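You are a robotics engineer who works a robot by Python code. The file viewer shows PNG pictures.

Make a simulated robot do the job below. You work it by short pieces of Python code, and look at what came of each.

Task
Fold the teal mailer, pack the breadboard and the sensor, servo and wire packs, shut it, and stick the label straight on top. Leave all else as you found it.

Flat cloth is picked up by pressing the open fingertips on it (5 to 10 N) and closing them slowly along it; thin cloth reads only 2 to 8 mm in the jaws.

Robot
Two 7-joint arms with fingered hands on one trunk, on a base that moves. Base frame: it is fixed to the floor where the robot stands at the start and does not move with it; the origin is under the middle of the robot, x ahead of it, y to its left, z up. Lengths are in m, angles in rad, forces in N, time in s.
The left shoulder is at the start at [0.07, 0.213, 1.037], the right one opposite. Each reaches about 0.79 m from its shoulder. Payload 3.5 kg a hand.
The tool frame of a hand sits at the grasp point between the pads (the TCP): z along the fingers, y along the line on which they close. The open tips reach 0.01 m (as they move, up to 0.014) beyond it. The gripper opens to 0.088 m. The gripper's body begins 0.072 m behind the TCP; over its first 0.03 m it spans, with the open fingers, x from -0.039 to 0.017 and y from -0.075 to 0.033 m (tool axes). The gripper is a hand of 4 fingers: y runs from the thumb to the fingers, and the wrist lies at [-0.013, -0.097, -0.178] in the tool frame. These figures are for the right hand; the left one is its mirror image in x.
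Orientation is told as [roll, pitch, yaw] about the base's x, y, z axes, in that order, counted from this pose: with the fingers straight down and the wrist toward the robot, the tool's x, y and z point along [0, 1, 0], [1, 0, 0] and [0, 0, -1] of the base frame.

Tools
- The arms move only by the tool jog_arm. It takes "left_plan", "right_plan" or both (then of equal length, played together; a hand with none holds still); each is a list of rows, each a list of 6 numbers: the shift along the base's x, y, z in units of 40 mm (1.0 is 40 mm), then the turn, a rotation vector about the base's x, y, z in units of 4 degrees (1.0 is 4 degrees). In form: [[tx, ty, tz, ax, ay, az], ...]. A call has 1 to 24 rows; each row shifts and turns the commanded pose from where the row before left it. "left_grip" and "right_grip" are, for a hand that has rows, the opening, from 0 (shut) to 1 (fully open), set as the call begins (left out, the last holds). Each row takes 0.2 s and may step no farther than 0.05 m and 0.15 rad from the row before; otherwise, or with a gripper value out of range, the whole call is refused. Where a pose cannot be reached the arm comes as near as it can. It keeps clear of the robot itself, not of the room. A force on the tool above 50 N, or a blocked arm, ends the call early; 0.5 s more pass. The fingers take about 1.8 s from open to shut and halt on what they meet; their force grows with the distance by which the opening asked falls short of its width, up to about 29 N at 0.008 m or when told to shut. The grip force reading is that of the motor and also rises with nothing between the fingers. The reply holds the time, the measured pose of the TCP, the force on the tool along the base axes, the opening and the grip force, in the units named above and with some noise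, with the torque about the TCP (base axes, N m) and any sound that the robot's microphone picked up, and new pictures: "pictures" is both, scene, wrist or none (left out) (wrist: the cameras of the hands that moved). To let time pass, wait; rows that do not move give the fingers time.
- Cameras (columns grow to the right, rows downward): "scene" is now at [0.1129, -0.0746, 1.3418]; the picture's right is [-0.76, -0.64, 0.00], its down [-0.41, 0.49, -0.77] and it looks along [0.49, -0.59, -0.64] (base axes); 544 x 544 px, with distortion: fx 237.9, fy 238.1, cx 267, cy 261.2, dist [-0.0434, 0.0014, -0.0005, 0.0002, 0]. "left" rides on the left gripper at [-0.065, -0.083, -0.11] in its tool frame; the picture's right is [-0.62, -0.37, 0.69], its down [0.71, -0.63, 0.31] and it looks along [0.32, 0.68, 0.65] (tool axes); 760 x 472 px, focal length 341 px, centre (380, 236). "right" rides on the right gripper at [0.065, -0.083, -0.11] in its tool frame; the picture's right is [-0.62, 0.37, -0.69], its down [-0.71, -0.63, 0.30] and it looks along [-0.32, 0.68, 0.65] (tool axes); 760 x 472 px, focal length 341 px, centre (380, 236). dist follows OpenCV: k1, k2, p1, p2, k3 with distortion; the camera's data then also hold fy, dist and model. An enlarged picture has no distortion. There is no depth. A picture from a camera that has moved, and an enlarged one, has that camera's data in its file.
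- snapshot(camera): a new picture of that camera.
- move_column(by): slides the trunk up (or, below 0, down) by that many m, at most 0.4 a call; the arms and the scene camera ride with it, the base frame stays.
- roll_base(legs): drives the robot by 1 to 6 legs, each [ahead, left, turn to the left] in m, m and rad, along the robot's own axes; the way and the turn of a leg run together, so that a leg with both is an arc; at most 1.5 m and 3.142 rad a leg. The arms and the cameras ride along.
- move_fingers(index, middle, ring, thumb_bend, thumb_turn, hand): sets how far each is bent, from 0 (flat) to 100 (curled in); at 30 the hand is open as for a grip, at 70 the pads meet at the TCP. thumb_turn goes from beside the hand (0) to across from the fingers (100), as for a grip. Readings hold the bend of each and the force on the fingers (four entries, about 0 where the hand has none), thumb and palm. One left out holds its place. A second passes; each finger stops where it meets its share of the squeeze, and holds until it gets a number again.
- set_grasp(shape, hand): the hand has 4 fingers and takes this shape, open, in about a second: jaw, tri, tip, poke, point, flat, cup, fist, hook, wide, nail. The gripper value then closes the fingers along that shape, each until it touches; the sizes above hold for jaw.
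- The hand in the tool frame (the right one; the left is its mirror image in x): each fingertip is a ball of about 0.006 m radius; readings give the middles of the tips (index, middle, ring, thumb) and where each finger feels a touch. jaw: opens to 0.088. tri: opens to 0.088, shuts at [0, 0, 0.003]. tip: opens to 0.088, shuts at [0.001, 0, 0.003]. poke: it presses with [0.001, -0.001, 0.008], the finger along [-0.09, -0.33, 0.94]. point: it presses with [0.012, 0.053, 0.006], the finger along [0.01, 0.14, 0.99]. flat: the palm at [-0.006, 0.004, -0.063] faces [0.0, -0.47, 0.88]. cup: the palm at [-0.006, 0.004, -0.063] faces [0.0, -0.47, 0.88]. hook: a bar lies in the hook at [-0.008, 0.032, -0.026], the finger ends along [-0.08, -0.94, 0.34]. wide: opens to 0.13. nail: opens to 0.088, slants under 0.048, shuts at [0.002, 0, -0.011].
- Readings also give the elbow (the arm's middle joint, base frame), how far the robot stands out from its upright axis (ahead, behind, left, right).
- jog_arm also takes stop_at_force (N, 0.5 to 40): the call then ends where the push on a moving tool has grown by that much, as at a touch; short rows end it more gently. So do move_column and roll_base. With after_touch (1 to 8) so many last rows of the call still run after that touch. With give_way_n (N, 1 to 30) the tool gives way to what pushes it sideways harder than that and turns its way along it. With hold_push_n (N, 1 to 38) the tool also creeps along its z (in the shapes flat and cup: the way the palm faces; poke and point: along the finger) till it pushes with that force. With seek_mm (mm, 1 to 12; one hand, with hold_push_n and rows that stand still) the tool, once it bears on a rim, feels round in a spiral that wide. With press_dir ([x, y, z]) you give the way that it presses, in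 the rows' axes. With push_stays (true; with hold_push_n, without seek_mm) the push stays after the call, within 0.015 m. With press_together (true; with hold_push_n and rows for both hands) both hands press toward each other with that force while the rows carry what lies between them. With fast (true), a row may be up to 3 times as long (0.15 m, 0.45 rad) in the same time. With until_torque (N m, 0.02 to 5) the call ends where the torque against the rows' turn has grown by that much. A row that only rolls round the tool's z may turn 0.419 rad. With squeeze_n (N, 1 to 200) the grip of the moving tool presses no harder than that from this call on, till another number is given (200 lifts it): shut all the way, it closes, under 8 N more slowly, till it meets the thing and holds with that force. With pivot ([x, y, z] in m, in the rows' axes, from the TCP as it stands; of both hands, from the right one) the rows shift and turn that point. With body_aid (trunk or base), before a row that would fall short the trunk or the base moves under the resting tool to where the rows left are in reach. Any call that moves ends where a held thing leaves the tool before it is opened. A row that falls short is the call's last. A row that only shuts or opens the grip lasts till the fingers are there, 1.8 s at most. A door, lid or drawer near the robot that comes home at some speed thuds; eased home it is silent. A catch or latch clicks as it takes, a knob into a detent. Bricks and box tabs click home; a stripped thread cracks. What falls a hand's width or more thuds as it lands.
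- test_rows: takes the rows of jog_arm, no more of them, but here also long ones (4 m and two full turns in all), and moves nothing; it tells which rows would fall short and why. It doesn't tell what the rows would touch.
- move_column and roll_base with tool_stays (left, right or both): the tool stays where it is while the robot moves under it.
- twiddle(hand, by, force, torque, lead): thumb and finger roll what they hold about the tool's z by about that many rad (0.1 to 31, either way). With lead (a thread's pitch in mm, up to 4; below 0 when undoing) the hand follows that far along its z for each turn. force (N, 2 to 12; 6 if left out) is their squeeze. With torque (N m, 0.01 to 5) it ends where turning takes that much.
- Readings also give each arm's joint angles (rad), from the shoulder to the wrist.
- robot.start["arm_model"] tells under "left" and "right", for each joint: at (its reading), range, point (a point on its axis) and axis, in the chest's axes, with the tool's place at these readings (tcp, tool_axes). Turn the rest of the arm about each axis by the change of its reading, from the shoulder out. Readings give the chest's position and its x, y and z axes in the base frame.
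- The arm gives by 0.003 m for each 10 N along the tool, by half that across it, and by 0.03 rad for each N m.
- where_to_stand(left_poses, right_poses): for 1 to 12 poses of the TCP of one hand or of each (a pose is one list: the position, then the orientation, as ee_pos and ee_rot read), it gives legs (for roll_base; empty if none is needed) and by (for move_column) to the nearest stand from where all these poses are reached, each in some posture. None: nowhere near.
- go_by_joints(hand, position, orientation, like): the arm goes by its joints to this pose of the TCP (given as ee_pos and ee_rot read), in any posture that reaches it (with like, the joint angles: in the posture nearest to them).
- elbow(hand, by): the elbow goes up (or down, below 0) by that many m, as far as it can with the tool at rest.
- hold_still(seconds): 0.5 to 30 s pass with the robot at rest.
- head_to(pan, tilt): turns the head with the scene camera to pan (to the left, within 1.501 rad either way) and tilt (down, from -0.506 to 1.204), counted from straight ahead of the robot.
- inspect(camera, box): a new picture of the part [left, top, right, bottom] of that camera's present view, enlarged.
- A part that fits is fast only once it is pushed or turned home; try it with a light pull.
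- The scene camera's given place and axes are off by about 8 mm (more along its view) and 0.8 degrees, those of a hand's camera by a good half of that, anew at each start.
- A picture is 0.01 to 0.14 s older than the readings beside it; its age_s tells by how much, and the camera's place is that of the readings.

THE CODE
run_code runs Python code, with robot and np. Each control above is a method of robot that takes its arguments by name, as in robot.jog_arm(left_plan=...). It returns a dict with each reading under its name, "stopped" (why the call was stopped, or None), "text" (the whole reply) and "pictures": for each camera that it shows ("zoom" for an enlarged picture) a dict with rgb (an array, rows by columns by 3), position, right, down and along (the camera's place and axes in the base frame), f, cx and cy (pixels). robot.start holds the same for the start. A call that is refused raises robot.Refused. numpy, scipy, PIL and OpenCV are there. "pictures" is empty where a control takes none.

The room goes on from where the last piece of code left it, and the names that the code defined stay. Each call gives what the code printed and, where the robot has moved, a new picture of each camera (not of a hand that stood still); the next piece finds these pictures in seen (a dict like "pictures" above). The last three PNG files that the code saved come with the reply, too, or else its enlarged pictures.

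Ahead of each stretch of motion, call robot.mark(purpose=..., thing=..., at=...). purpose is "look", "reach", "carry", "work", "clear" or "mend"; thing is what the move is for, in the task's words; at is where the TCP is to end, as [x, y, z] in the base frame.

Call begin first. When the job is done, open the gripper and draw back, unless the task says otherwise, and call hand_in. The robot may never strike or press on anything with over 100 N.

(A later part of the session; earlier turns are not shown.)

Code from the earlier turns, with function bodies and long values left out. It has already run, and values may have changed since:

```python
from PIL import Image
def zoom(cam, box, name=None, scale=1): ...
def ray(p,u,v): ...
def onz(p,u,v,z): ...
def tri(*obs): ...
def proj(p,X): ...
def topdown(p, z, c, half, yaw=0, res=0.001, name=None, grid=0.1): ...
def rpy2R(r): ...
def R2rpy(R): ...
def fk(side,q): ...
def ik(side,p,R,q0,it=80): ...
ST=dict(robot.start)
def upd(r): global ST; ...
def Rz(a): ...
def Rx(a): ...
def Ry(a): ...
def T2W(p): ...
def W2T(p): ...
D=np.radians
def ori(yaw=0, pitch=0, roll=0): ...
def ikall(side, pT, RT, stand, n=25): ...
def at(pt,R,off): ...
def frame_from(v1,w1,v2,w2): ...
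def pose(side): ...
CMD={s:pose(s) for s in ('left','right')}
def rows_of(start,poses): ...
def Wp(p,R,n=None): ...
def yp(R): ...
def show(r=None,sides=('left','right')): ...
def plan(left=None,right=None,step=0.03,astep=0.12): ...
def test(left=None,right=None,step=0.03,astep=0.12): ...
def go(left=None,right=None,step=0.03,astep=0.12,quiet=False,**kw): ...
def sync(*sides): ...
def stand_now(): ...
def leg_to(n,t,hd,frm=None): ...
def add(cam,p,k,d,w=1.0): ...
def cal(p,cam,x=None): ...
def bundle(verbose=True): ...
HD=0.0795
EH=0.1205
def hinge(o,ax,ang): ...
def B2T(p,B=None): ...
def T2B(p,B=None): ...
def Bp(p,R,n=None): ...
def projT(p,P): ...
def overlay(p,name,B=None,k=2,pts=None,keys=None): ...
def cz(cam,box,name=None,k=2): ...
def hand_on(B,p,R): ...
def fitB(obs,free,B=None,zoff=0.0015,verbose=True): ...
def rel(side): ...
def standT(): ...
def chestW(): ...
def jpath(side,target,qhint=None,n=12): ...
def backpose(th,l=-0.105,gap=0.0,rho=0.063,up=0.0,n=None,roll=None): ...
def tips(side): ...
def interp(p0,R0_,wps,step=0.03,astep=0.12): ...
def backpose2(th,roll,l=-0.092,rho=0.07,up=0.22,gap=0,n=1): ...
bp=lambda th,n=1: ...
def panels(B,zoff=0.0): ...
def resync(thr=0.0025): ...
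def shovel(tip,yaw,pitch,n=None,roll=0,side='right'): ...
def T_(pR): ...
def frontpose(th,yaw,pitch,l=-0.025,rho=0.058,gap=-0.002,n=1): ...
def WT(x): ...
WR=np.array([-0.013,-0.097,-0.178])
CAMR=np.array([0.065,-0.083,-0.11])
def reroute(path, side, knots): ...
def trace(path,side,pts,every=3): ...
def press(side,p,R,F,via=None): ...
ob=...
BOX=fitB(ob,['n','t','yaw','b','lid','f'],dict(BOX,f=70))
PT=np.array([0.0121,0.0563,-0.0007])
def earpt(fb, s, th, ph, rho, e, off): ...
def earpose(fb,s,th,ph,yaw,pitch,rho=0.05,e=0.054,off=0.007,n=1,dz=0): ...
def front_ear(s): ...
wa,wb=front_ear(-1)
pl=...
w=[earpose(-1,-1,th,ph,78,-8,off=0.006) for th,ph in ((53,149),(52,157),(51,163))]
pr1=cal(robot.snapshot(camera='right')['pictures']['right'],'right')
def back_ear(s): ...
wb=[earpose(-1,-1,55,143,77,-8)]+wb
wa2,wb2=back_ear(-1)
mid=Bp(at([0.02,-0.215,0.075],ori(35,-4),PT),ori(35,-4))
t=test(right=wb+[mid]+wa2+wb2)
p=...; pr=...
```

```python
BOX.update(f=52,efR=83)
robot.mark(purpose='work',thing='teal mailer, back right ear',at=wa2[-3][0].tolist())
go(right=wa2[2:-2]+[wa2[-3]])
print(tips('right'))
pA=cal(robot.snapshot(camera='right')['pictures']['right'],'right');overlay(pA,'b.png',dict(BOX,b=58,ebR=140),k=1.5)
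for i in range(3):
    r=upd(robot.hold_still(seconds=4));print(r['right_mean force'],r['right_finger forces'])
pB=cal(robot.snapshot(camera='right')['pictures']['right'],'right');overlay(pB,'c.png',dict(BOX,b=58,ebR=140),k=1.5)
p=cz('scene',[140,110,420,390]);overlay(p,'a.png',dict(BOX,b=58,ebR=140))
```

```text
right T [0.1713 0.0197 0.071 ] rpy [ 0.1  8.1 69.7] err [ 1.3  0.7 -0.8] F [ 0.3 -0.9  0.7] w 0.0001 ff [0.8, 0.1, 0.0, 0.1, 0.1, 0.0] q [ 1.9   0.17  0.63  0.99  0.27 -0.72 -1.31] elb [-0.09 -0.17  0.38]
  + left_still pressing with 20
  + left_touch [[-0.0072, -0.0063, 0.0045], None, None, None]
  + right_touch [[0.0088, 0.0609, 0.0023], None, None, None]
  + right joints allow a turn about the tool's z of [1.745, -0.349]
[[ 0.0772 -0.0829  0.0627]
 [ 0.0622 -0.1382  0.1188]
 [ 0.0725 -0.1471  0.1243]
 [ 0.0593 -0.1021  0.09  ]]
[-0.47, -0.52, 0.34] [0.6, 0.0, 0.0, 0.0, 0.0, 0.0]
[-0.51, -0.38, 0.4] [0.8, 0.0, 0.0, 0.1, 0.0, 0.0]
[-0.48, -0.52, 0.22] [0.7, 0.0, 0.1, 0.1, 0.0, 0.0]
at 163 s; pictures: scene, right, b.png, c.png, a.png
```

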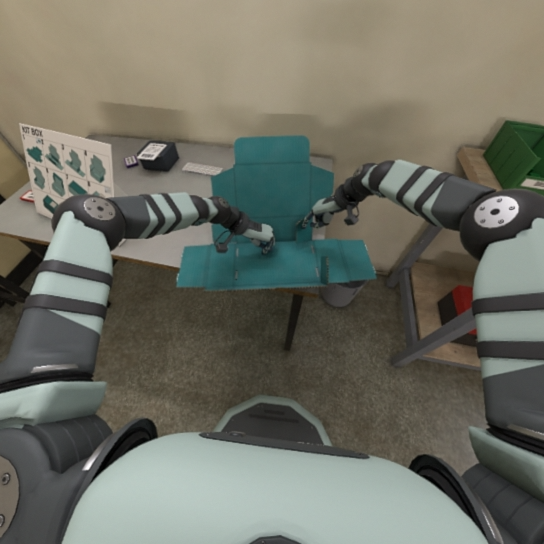

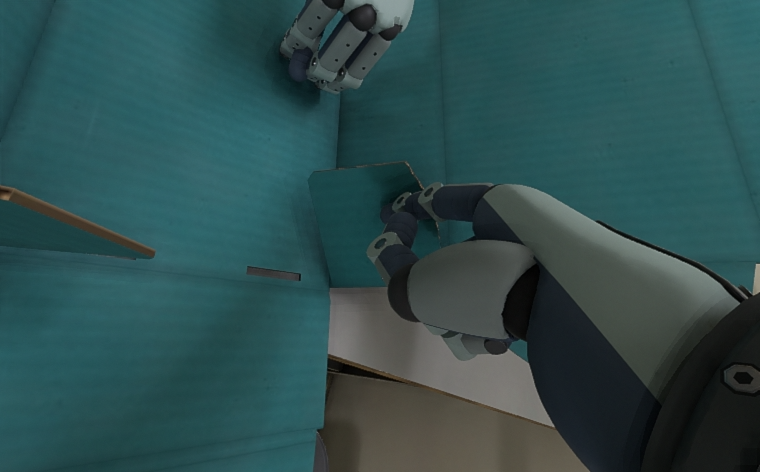

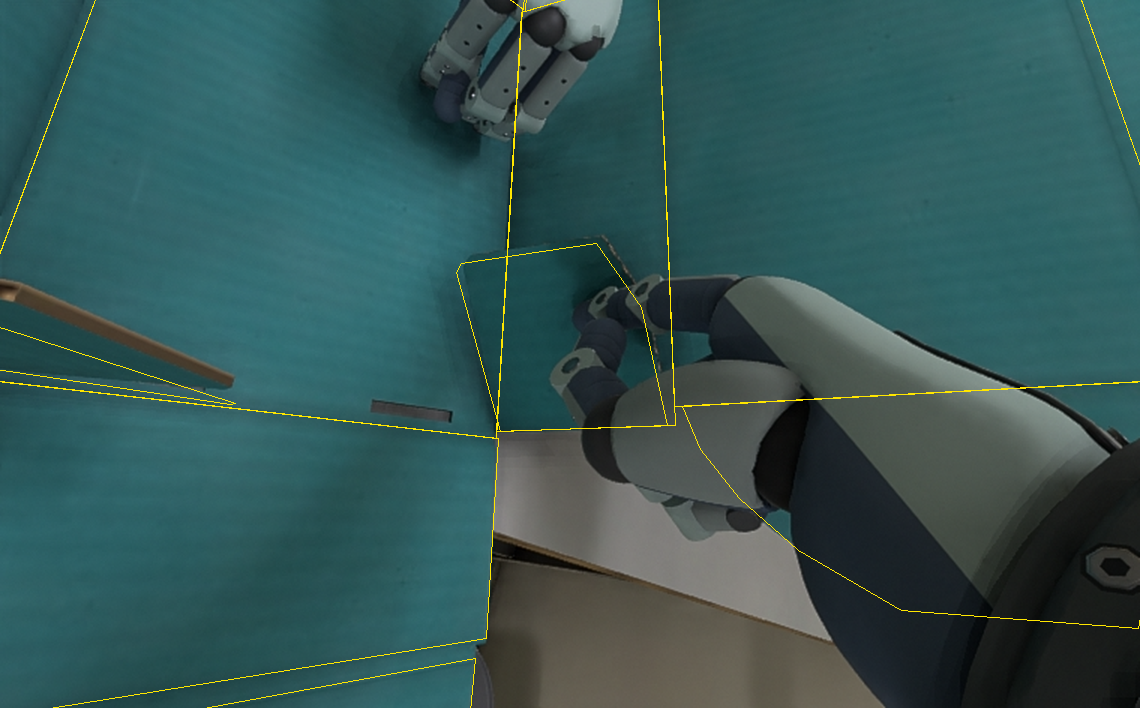

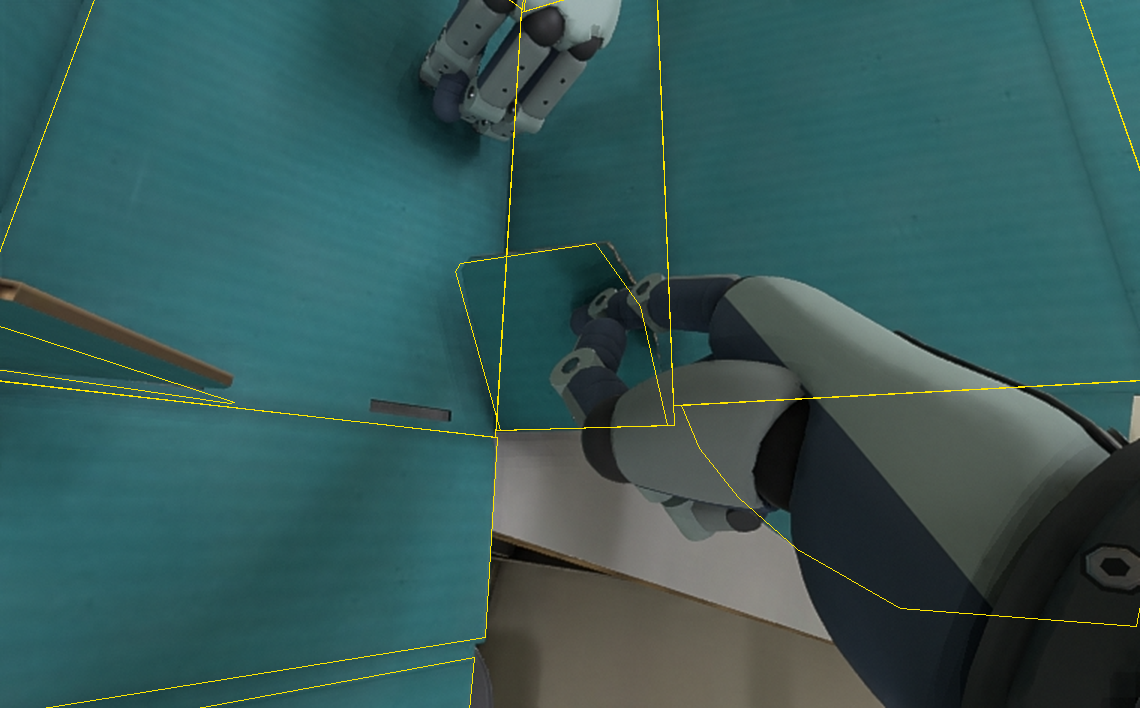

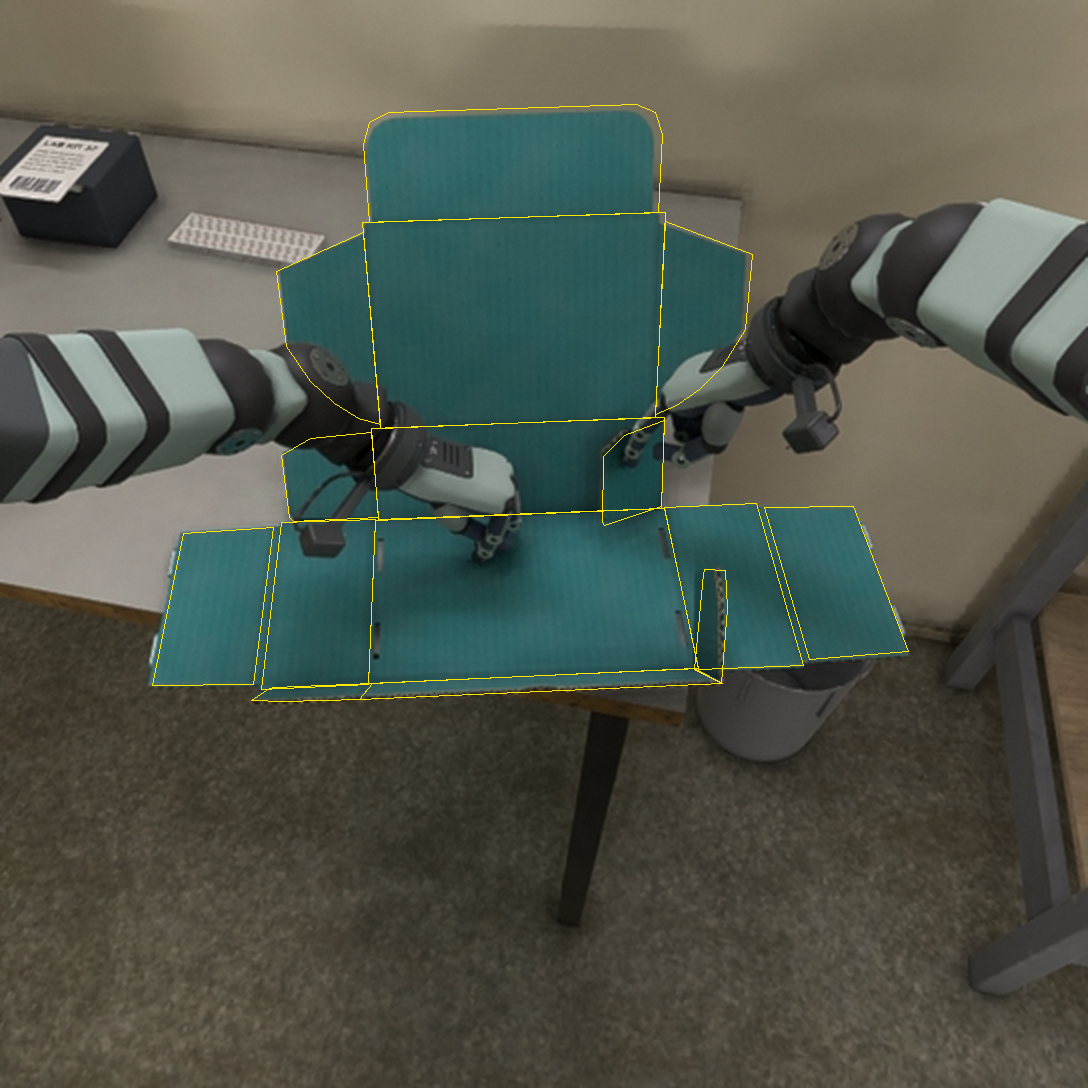

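```python
robot.mark(purpose='clear',thing='teal mailer, back right ear',at=T2W(B2T([0.0,-0.2,0.12])).tolist())
w=[earpose(1,-1,th,ph,yw,-6,off=0.007) for th,ph,yw in ((57,125,53),(60,108,52),(62,90,50),(63,72,48))]+[earpose(1,-1,63,55,46,-6,off=0.012,e=0.058,dz=0.004)]
Rh2=ori(65,0)
w.append(Bp(at([0.03,-0.17,0.125],Rh2,PT),Rh2))
go(right=w+[w[-1][:2]+(2,)])
pr=cal(robot.snapshot(camera='right')['pictures']['right'],'right');overlay(pr,'b.png',dict(BOX,b=62,ebR=75),k=1.5)
pl=cal(robot.snapshot(camera='left')['pictures']['left'],'left');overlay(pl,'c.png',dict(BOX,b=62,ebR=75),k=1.5)
p=cz('scene',[170,120,390,340]);overlay(p,'a.png',dict(BOX,b=62,ebR=75))
```

```text
right T [ 0.1597 -0.078   0.1257] rpy [-0.2  0.  80.7] err [0.5 0.8 1.4] F [0.2 0.1 0.5] w 0.0 ff [0.0, 0.0, 0.0, 0.0, 0.1, 0.0] q [ 2.05  0.46  0.56  1.14  0.1  -0.91 -1.53] elb [-0.11 -0.25  0.41]
  + left_mean force [0.39, -3.91, 19.21]
  + left_still pressing with 20
  + left_touch [[-0.0075, -0.0071, 0.0041], None, None, None]
  + right_mean force [-0.49, 0.14, -0.16]
  + right joints allow a turn about the tool's z of [2.618, -0.524]
at 165 s; pictures: scene, right, b.png, c.png, a.png
```

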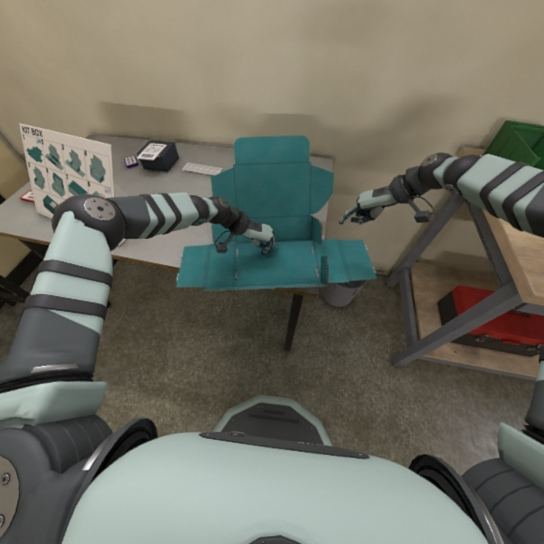

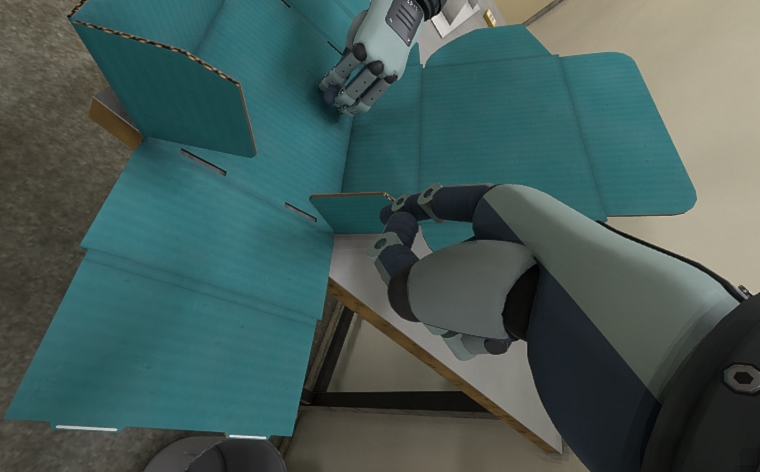

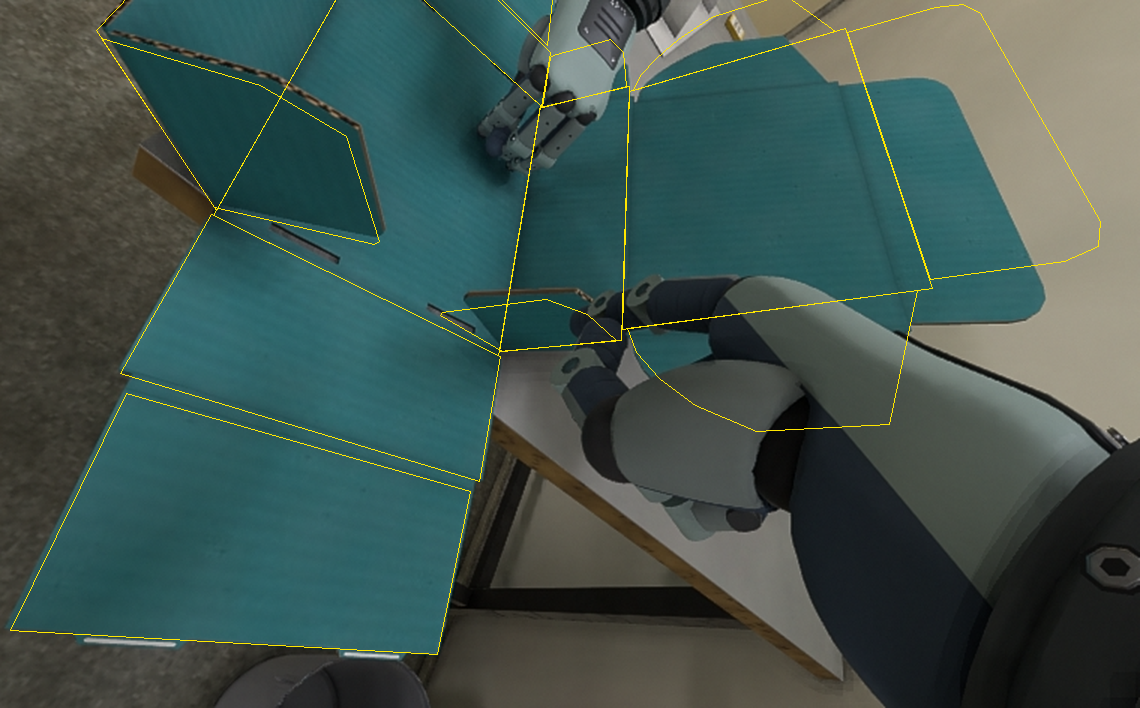

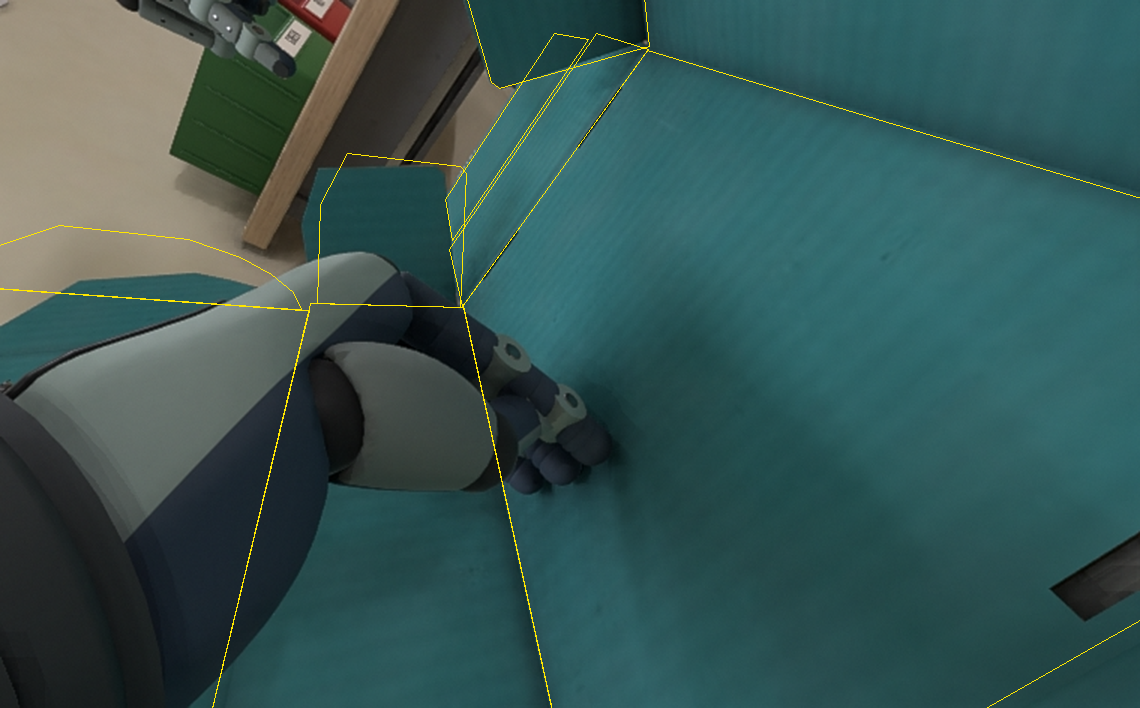

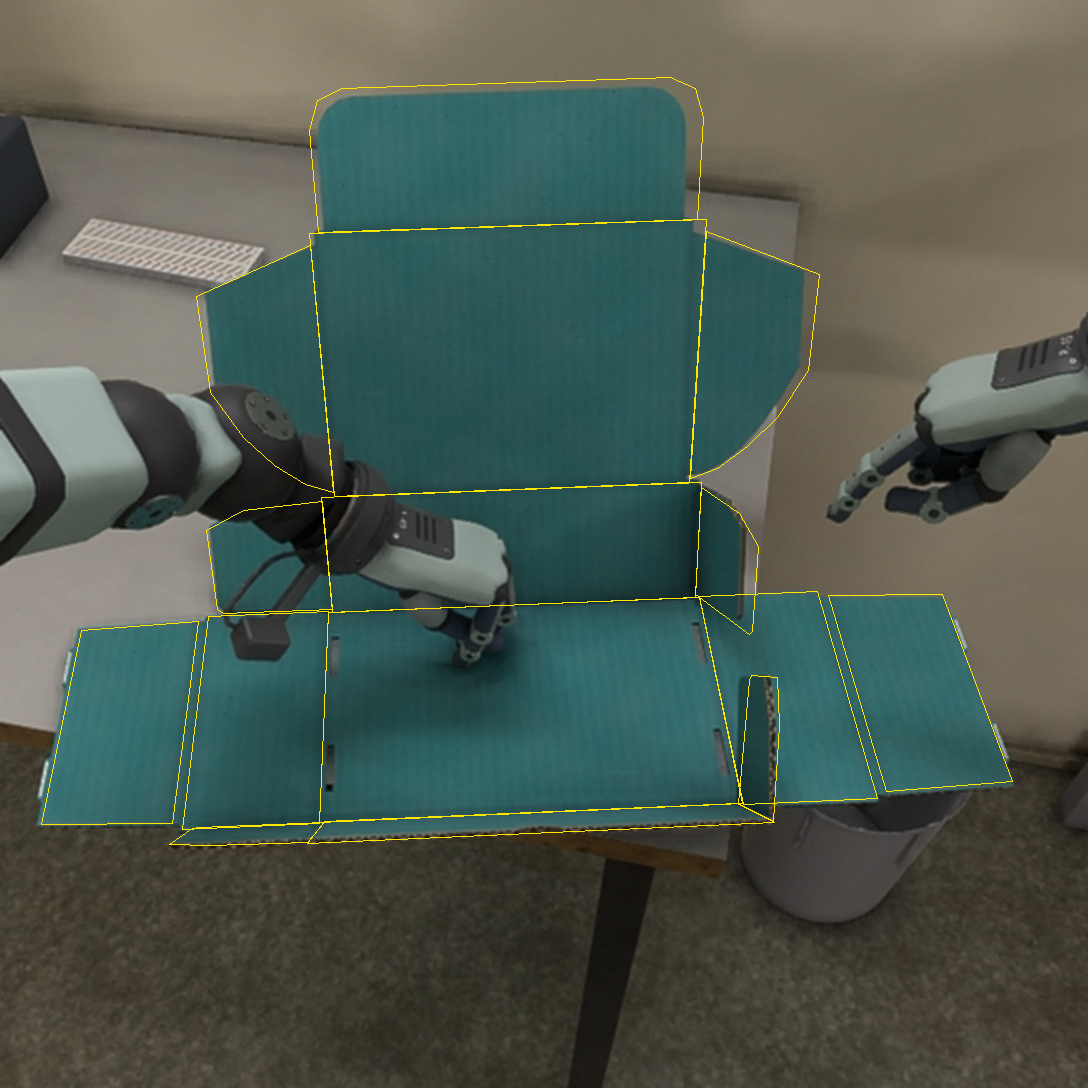

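```python
ob=[(pr,1.5,'efR',3,(360,126)),(pr,1.5,'efR',2,(383,228)),(pr,1.5,'efR',5,(108,32)),(pr,1.5,'ebR',3,(580,290)),(pr,1.5,'ebR',2,(468,292)),(pr,1.5,'lid',2,(837,82)),(pr,1.5,'flL',5,(790,38)),(pl,1.5,'ebR',3,(318,168)),(pl,1.5,'ebR',2,(441,166)),(pl,1.5,'flR',5,(80,281)),(p,2,'flR',5,(805,272)),(p,2,'flL',5,(204,294)),(p,2,'efR',3,(768,677)),(p,2,'efR',2,(741,677)),(p,2,'ebR',3,(744,534)),(p,2,'efL',3,(168,845))]
BOX=fitB(ob,['b','lid','f','efR','ebR'],dict(BOX,b=55,ebR=80))
```

```text
fit {'b': 53.2727, 'lid': 1.7112, 'f': 52.6487, 'efR': 87.1289, 'ebR': 81.2673} res [-2.7 -0.2  1.2  2.  -0.8  2.9 -3.6  0.2 -1.4  0.9 -0.7 -1.5 -6.4 -1.8  2.4  3.1 -0.8  1.8  2.2  0.3 -1.4 -0.7  1.4 -1.  -2.2 -1.1 -1.2 -1.2 -1.8 -4.6  0.3
 -2.8]
at 165 s; pictures: none, as the robot has not moved
```

```python
BOX.update(b=53,lid=2,f=53,efR=87,ebR=81)
def back_ear(s,th0=53):
    a=[earpose(1,s,th0,0,15,0,e=0.1,off=0.024,dz=0.012,n=2),earpose(1,s,th0,0,15,0,e=0.06,off=0.024,n=2,dz=0.004)]+[earpose(1,s,th0+d,ph,yw,pt,off=o,e=e,rho=0.047) for d,ph,yw,pt,o,e in ((1,5,16,0,0.018,0.058),(2,20,20,0,0.015,0.057),(3,35,26,-1,0.012,0.056),(4,50,32,-2,0.01,0.055),(4,65,38,-3,0.008,0.054),(4,80,43,-4,0.007,0.054),(3,95,47,-5,0.007,0.054),(2,108,50,-6,0.007,0.054),(1,120,52,-7,0.006,0.054),(0,131,53,-8,0.006,0.054),(-1,141,54,-8,0.006,0.054),(-2,150,54,-8,0.006,0.054),(-3,157,54,-8,0.006,0.054))]
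    b=[earpose(1,s,th0+d,ph,yw,-6,off=0.007,rho=0.047) for d,ph,yw in ((-1,140,53),(0,120,52),(0,100,50),(0,80,48))]+[earpose(1,s,th0,60,46,-6,off=0.012,e=0.058,dz=0.004)]
    return a,b
wa,wb=back_ear(1)
sync('left');p0,R0_=CMD['left']
Rm=ori(-45,0);PTL=PT*[-1,1,1]
wl=[(p0+[0,0,0.045],R0_,2),Bp([0.02,0.07,0.11],ori(-70,5),3),Bp(at([0.06,0.225,0.11],Rm,PTL),Rm,4)]
Ra=ori(76,-7);anch=np.array([0.0,-0.008,0.0095])
wr=[Bp(at([0.01,-0.1,0.13],Ra,PT),Ra,4),Bp(at([0.0,-0.02,0.09],Ra,PT),Ra,3),Bp(at(anch+[0,0,0.02],Ra,PT),Ra,2)]
t=test(wl+wa+wb);t2=test(wl,wr)
trace(wa[:4],'left',[PT,WR,CAMR],1)
if 'every row' in t['text'] and 'every row' in t2['text']:
    robot.mark(purpose='reach',thing='teal mailer, floor panel and back left ear',at=wa[1][0].tolist())
    go(wl,wr);resync()
    press('right',at(anch,Ra,PT),Ra,15)
    r=upd(robot.set_grasp(shape='point',hand='left'));print(ST['left_fingertips'])
    go(left=wa[:2]);print(tips('left'),tips('right'))
    p=cz('scene',[150,120,390,360]);overlay(p,'a.png')
    pl=cal(robot.snapshot(camera='left')['pictures']['left'],'left');overlay(pl,'b.png',k=1.5)
```

```text
TEST {'left': 34} every row is in reach
left fingertips at the last pose, as now bent (base frame): [[0.348, -0.649, 0.846], [0.36, -0.643, 0.846], [0.376, -0.64, 0.844], [0.367, -0.664, 0.849]]
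TEST {'left': 10, 'right': 10} every row is in reach
left fingertips at the last pose, as now bent (base frame): [[0.338, -0.583, 0.878], [0.35, -0.577, 0.878], [0.366, -0.574, 0.876], [0.357, -0.597, 0.884]]
right fingertips at the last pose, as now bent (base frame): [[0.297, -0.874, 0.81], [0.299, -0.929, 0.865], [0.311, -0.934, 0.87], [0.286, -0.894, 0.836]]
[0.129 0.22  0.039] [-0.013  0.284  0.216] [-0.019  0.205  0.148]
[0.129 0.18  0.031] [-0.013  0.244  0.208] [-0.019  0.165  0.14 ]
[0.118 0.18  0.032] [-0.023  0.246  0.209] [-0.031  0.167  0.141]
[0.102 0.179 0.043] [-0.033  0.255  0.22 ] [-0.047  0.177  0.152]
[0.102 0.179 0.043] [-0.033  0.255  0.22 ] [-0.047  0.177  0.152]
left T [0.0347 0.4114 0.0983] rpy [ -0.6   0.5 -29.6] err [ -3.9   5.3 -11. ] F [ 0.3  0.5 -0.3] w 0.0 ff [0.0, 0.0, 0.0, 0.1, 0.0, 0.0] q [ 2.36  0.94  0.43  1.7   0.39 -0.32 -1.36] elb [-0.3   0.51  0.42]
right T [0.0987 0.073  0.0365] rpy [ 0.1  7.1 91.5] err [0.3 1.6 0.8] F [-0.4 -0.1 -0.9] w 0.0 ff [0.0, 0.0, 0.1, 0.1, 0.0, 0.0] q [ 1.91  0.13  0.64  1.22  0.16 -0.66 -1.51] elb [-0.09 -0.15  0.39]
  + left joints allow a turn about the tool's z of [3.316, -2.793]
  + right joints allow a turn about the tool's z of [2.269, -0.698]
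right T [0.0999 0.0719 0.0124] rpy [-0.1  5.4 91.6] err [ 1.5  0.5 -3.3] F [-0.4 -6.1 16.4] w 0.0 ff [16.0, 0.0, 0.0, 0.1, 0.1, 0.0] q [ 1.84  0.13  0.63  1.17  0.11 -0.65 -1.52] elb [-0.08 -0.16  0.36]
  + right_still pressing with 15
  + right_touch [[0.012, 0.0573, 0.0039], None, None, None]
  + right joints allow a turn about the tool's z of [2.269, -0.698]
[[-0.0117, 0.0563, -0.0017], [0.0079, -0.0074, -0.0427], [0.0214, -0.009, -0.0496], [-0.0163, 0.028, -0.0228]]
left T [0.103  0.3594 0.0302] rpy [ 0.2 -0.2  1.7] err [-0.1  4.7 -0.1] F [-0.8  7.7  0.7] w 0.0808 ff [8.3, 0.0, 0.1, 0.0, 0.0, 0.0] q [ 2.02  0.63  0.61  1.6   0.45  0.16 -0.69] elb [-0.2   0.45  0.39]
  + left_touch [[-0.0118, 0.0509, -0.0181], None, None, None]
  + right_still pressing with 15
  + right_touch [[0.0117, 0.0583, 0.0038], None, None, None]
  + left joints allow a turn about the tool's z of [1.745, -1.571]
[[0.1301 0.1918 0.0321]
 [0.0748 0.22   0.0779]
 [0.075  0.2333 0.083 ]
 [0.1008 0.191  0.0514]] [[ 0.0017 -0.0099  0.0079]
 [ 0.0079 -0.0673  0.0608]
 [ 0.0207 -0.0719  0.0663]
 [-0.0079 -0.0337  0.0333]]
at 174 s; pictures: scene, right, left, a.png, b.png
```

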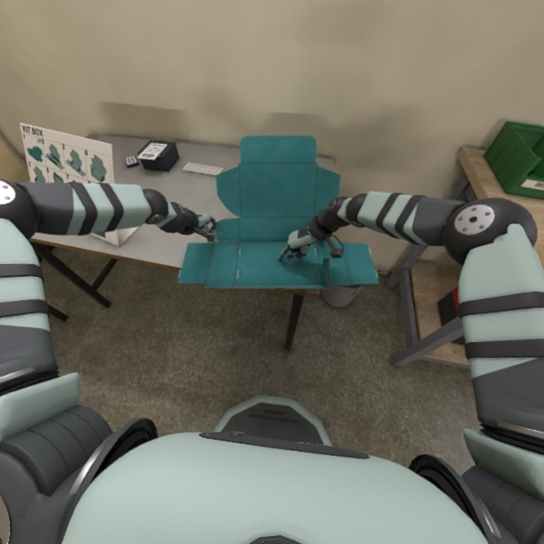

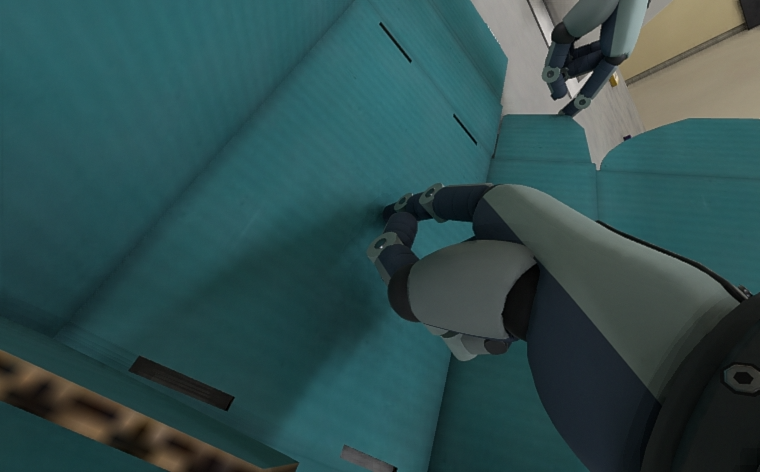

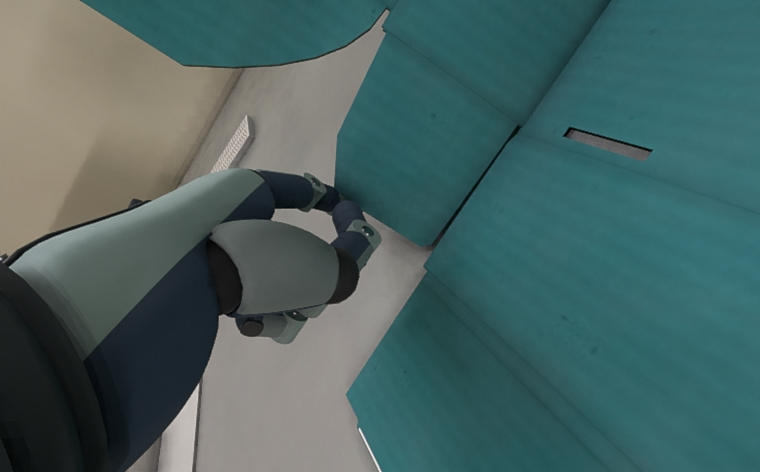

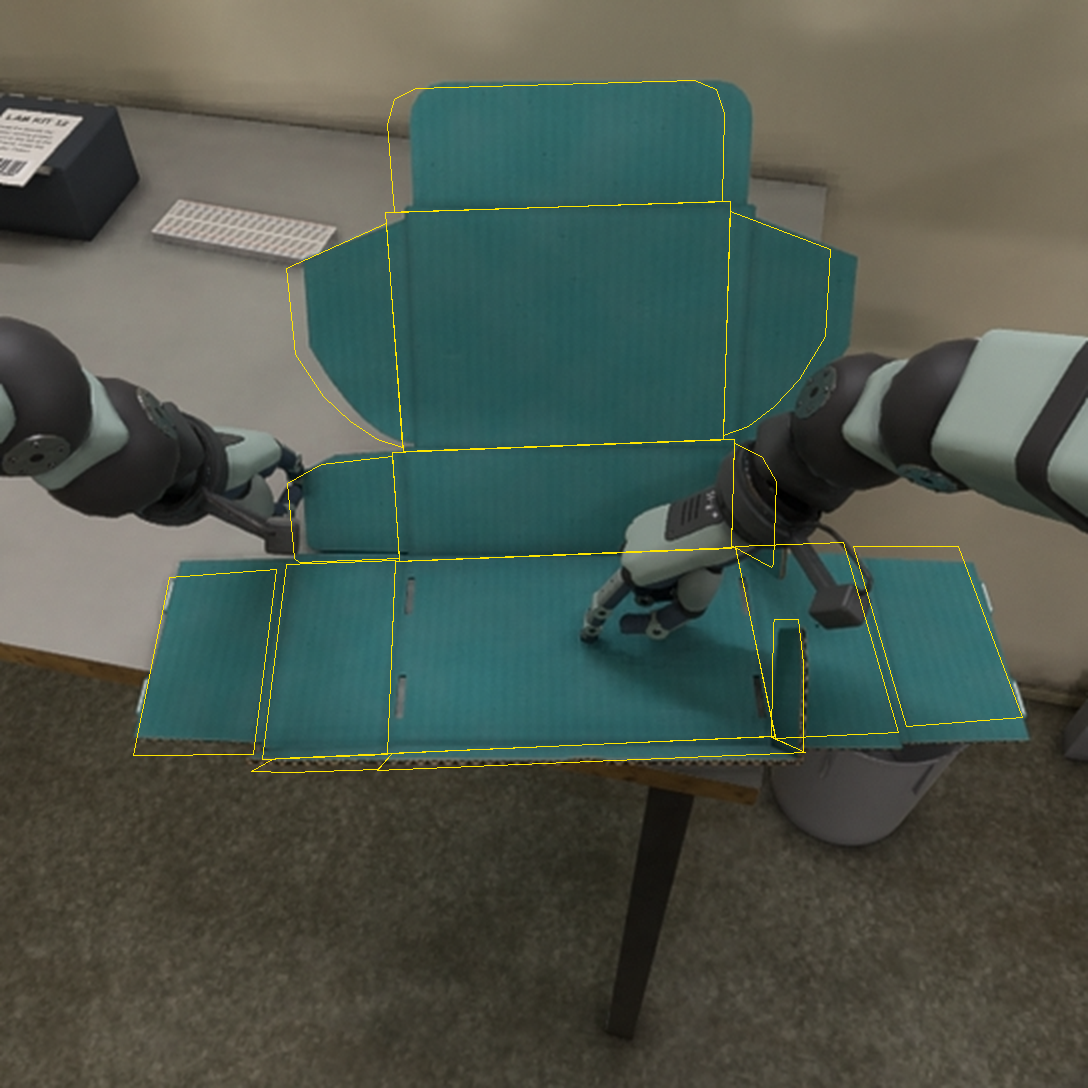

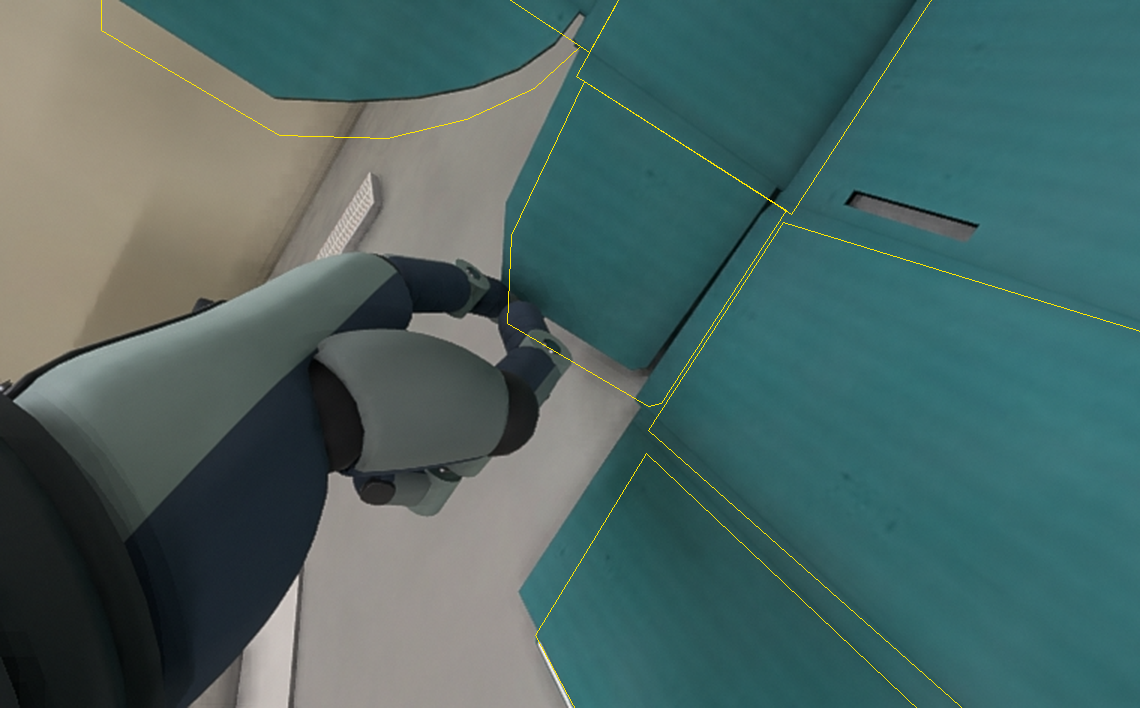

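```python
import inspect as _i
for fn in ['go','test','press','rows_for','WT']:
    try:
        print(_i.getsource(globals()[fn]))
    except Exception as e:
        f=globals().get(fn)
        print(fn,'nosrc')
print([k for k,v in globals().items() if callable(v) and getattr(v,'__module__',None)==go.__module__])
p=cz('scene',[150,120,390,360],'a.png',2)
pl=cal(robot.snapshot(camera='left')['pictures']['left'],'left');Image.fromarray(pl['rgb']).resize((1140,708)).save('b.png')
pr=cal(robot.snapshot(camera='right')['pictures']['right'],'right');Image.fromarray(pr['rgb']).resize((1140,708)).save('c.png')
show()
```

```text
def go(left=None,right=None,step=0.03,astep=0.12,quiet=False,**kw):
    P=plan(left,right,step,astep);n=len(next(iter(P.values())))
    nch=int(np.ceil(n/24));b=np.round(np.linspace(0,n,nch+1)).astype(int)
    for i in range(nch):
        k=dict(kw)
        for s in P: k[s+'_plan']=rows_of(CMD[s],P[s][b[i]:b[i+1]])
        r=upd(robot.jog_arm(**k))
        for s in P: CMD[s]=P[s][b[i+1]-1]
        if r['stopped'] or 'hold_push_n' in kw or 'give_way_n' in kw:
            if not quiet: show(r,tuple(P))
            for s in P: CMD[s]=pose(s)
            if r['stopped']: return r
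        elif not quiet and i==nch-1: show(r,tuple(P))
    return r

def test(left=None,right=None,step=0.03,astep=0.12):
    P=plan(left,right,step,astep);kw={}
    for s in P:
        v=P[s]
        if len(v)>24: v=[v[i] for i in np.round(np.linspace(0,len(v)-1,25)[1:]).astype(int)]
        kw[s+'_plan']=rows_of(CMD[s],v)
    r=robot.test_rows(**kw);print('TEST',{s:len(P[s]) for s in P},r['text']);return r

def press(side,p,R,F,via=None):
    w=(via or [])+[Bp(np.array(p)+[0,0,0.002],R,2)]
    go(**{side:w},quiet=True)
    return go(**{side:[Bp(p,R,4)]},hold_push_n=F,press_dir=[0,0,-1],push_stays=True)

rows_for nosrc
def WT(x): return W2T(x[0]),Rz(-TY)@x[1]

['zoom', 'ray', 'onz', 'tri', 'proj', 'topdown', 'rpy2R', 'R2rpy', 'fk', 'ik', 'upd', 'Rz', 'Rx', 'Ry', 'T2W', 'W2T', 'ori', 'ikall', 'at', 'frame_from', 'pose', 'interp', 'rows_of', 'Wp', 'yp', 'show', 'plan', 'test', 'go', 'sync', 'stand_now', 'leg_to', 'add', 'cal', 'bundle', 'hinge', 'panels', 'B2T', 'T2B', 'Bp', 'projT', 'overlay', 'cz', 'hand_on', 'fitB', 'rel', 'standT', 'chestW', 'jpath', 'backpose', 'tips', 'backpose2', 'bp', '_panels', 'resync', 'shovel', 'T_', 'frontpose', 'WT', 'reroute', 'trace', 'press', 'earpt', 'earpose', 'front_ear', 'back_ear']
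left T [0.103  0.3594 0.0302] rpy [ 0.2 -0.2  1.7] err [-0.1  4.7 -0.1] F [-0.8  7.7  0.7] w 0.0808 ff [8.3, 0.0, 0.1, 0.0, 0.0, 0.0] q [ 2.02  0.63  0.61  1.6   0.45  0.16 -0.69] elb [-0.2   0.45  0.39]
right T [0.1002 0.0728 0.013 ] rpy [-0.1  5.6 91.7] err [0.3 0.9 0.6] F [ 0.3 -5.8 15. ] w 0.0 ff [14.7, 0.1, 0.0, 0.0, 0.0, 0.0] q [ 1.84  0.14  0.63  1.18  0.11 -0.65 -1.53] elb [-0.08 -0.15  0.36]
at 174 s; pictures: a.png, b.png, c.png
```

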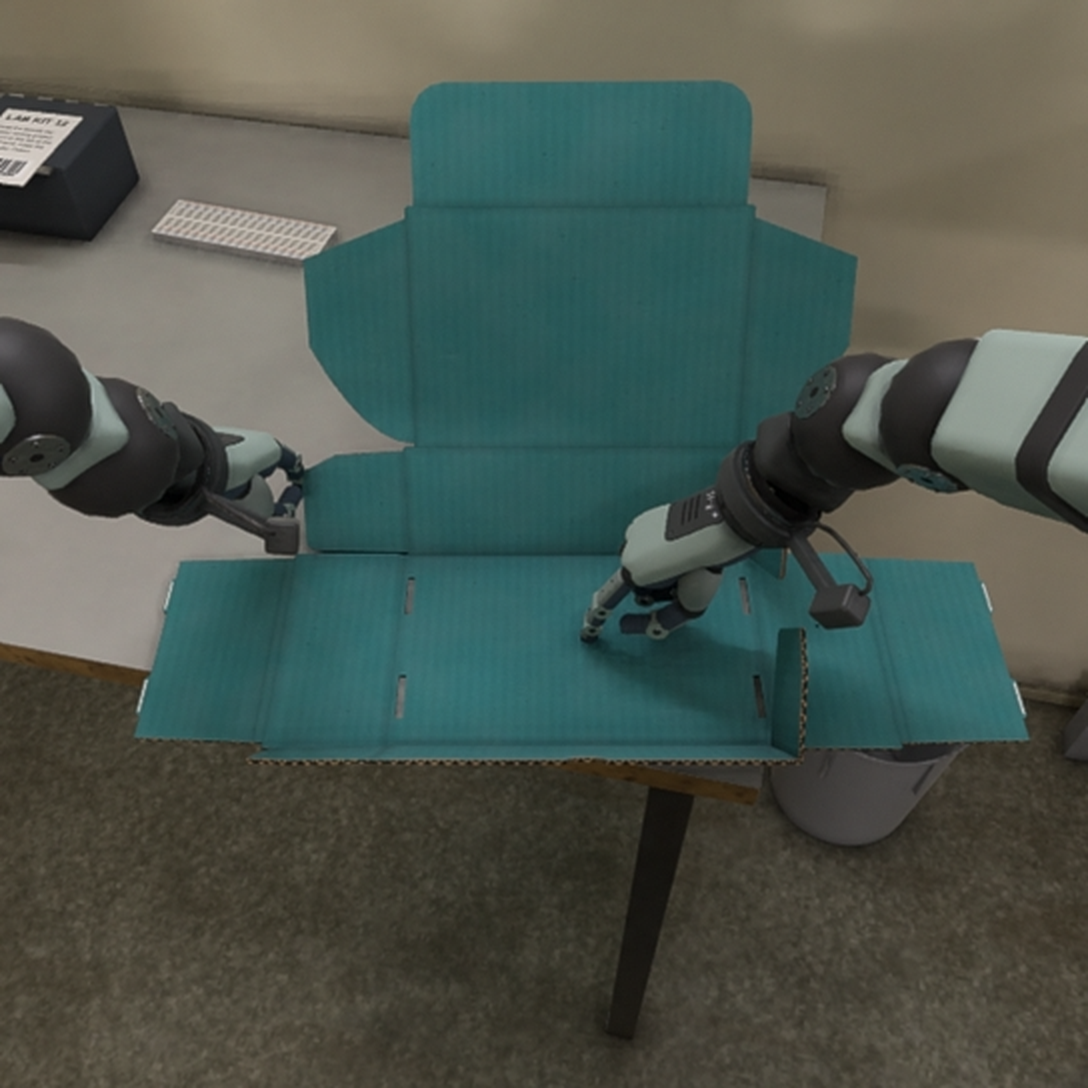

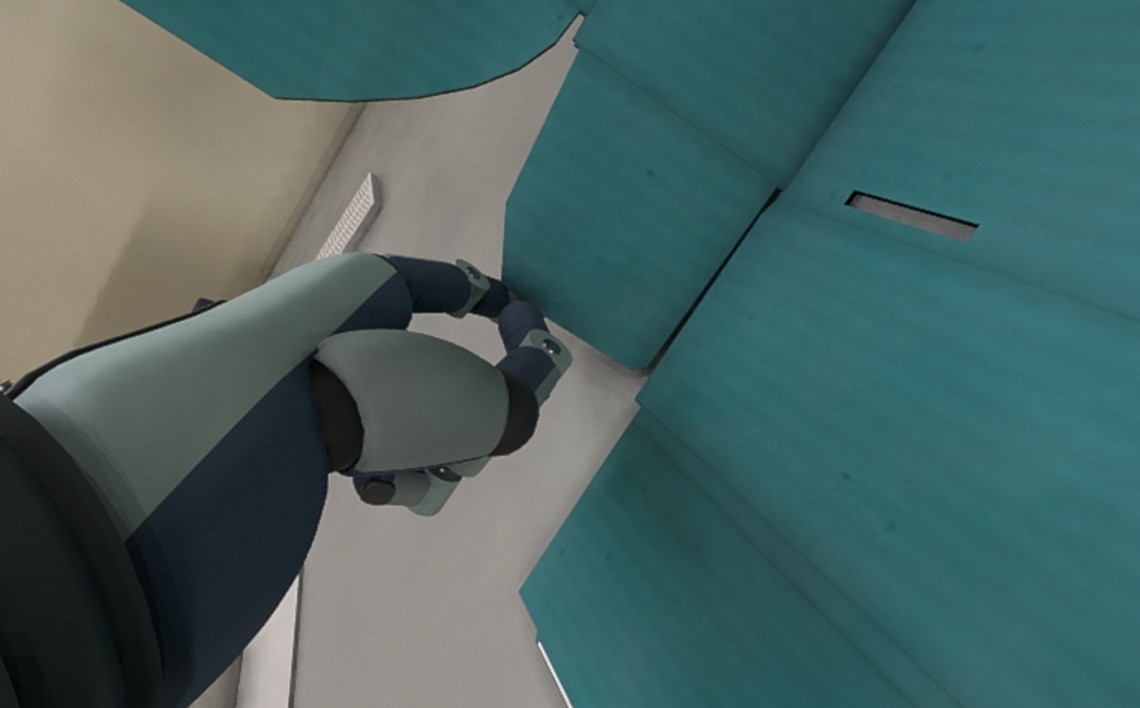

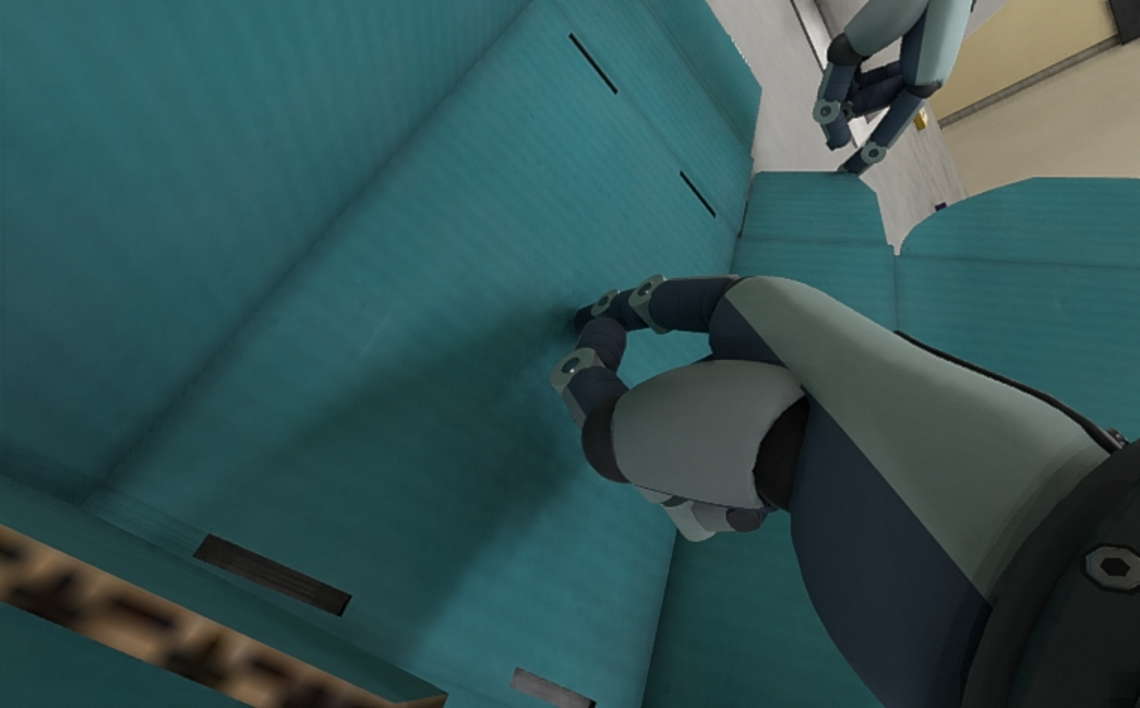

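```python
obs=[(p,2,'iR',3,(1027,739)),(p,2,'iR',2,(974,563)),(p,2,'iL',3,(136,738)),(p,2,'iL',2,(180,561)),(p,2,'flR',5,(857,256)),(p,2,'flL',5,(303,260)),(pl,1.5,'iL',2,(519,592)),(pl,1.5,'flL',4,(275,97))]
B=fitB(obs,['n','t','yaw','b','lid'])
overlay(p,'a.png',B,2);overlay(pl,'b.png',B,1.5);overlay(pr,'c.png',B,1.5)
BOX=B
print(tips('left'),tips('right'))
```

```text
fit {'n': 0.0819, 't': 0.1336, 'yaw': 12.2004, 'b': 55.583, 'lid': 2.2216} res [-0.8 -0.5 -1.5 -0.7 -1.8 -1.8 -0.5 -0.5 -1.   1.5 -0.8 -0.2  2.2  0.2  0.5 -1.2]
[[0.1208 0.1995 0.0321]
 [0.0641 0.2247 0.0779]
 [0.0636 0.238  0.083 ]
 [0.0916 0.1971 0.0514]] [[ 0.0034 -0.0088  0.0079]
 [ 0.0127 -0.0658  0.0608]
 [ 0.0258 -0.0697  0.0663]
 [-0.0049 -0.0331  0.0333]]
at 174 s; pictures: a.png, b.png, c.png
```

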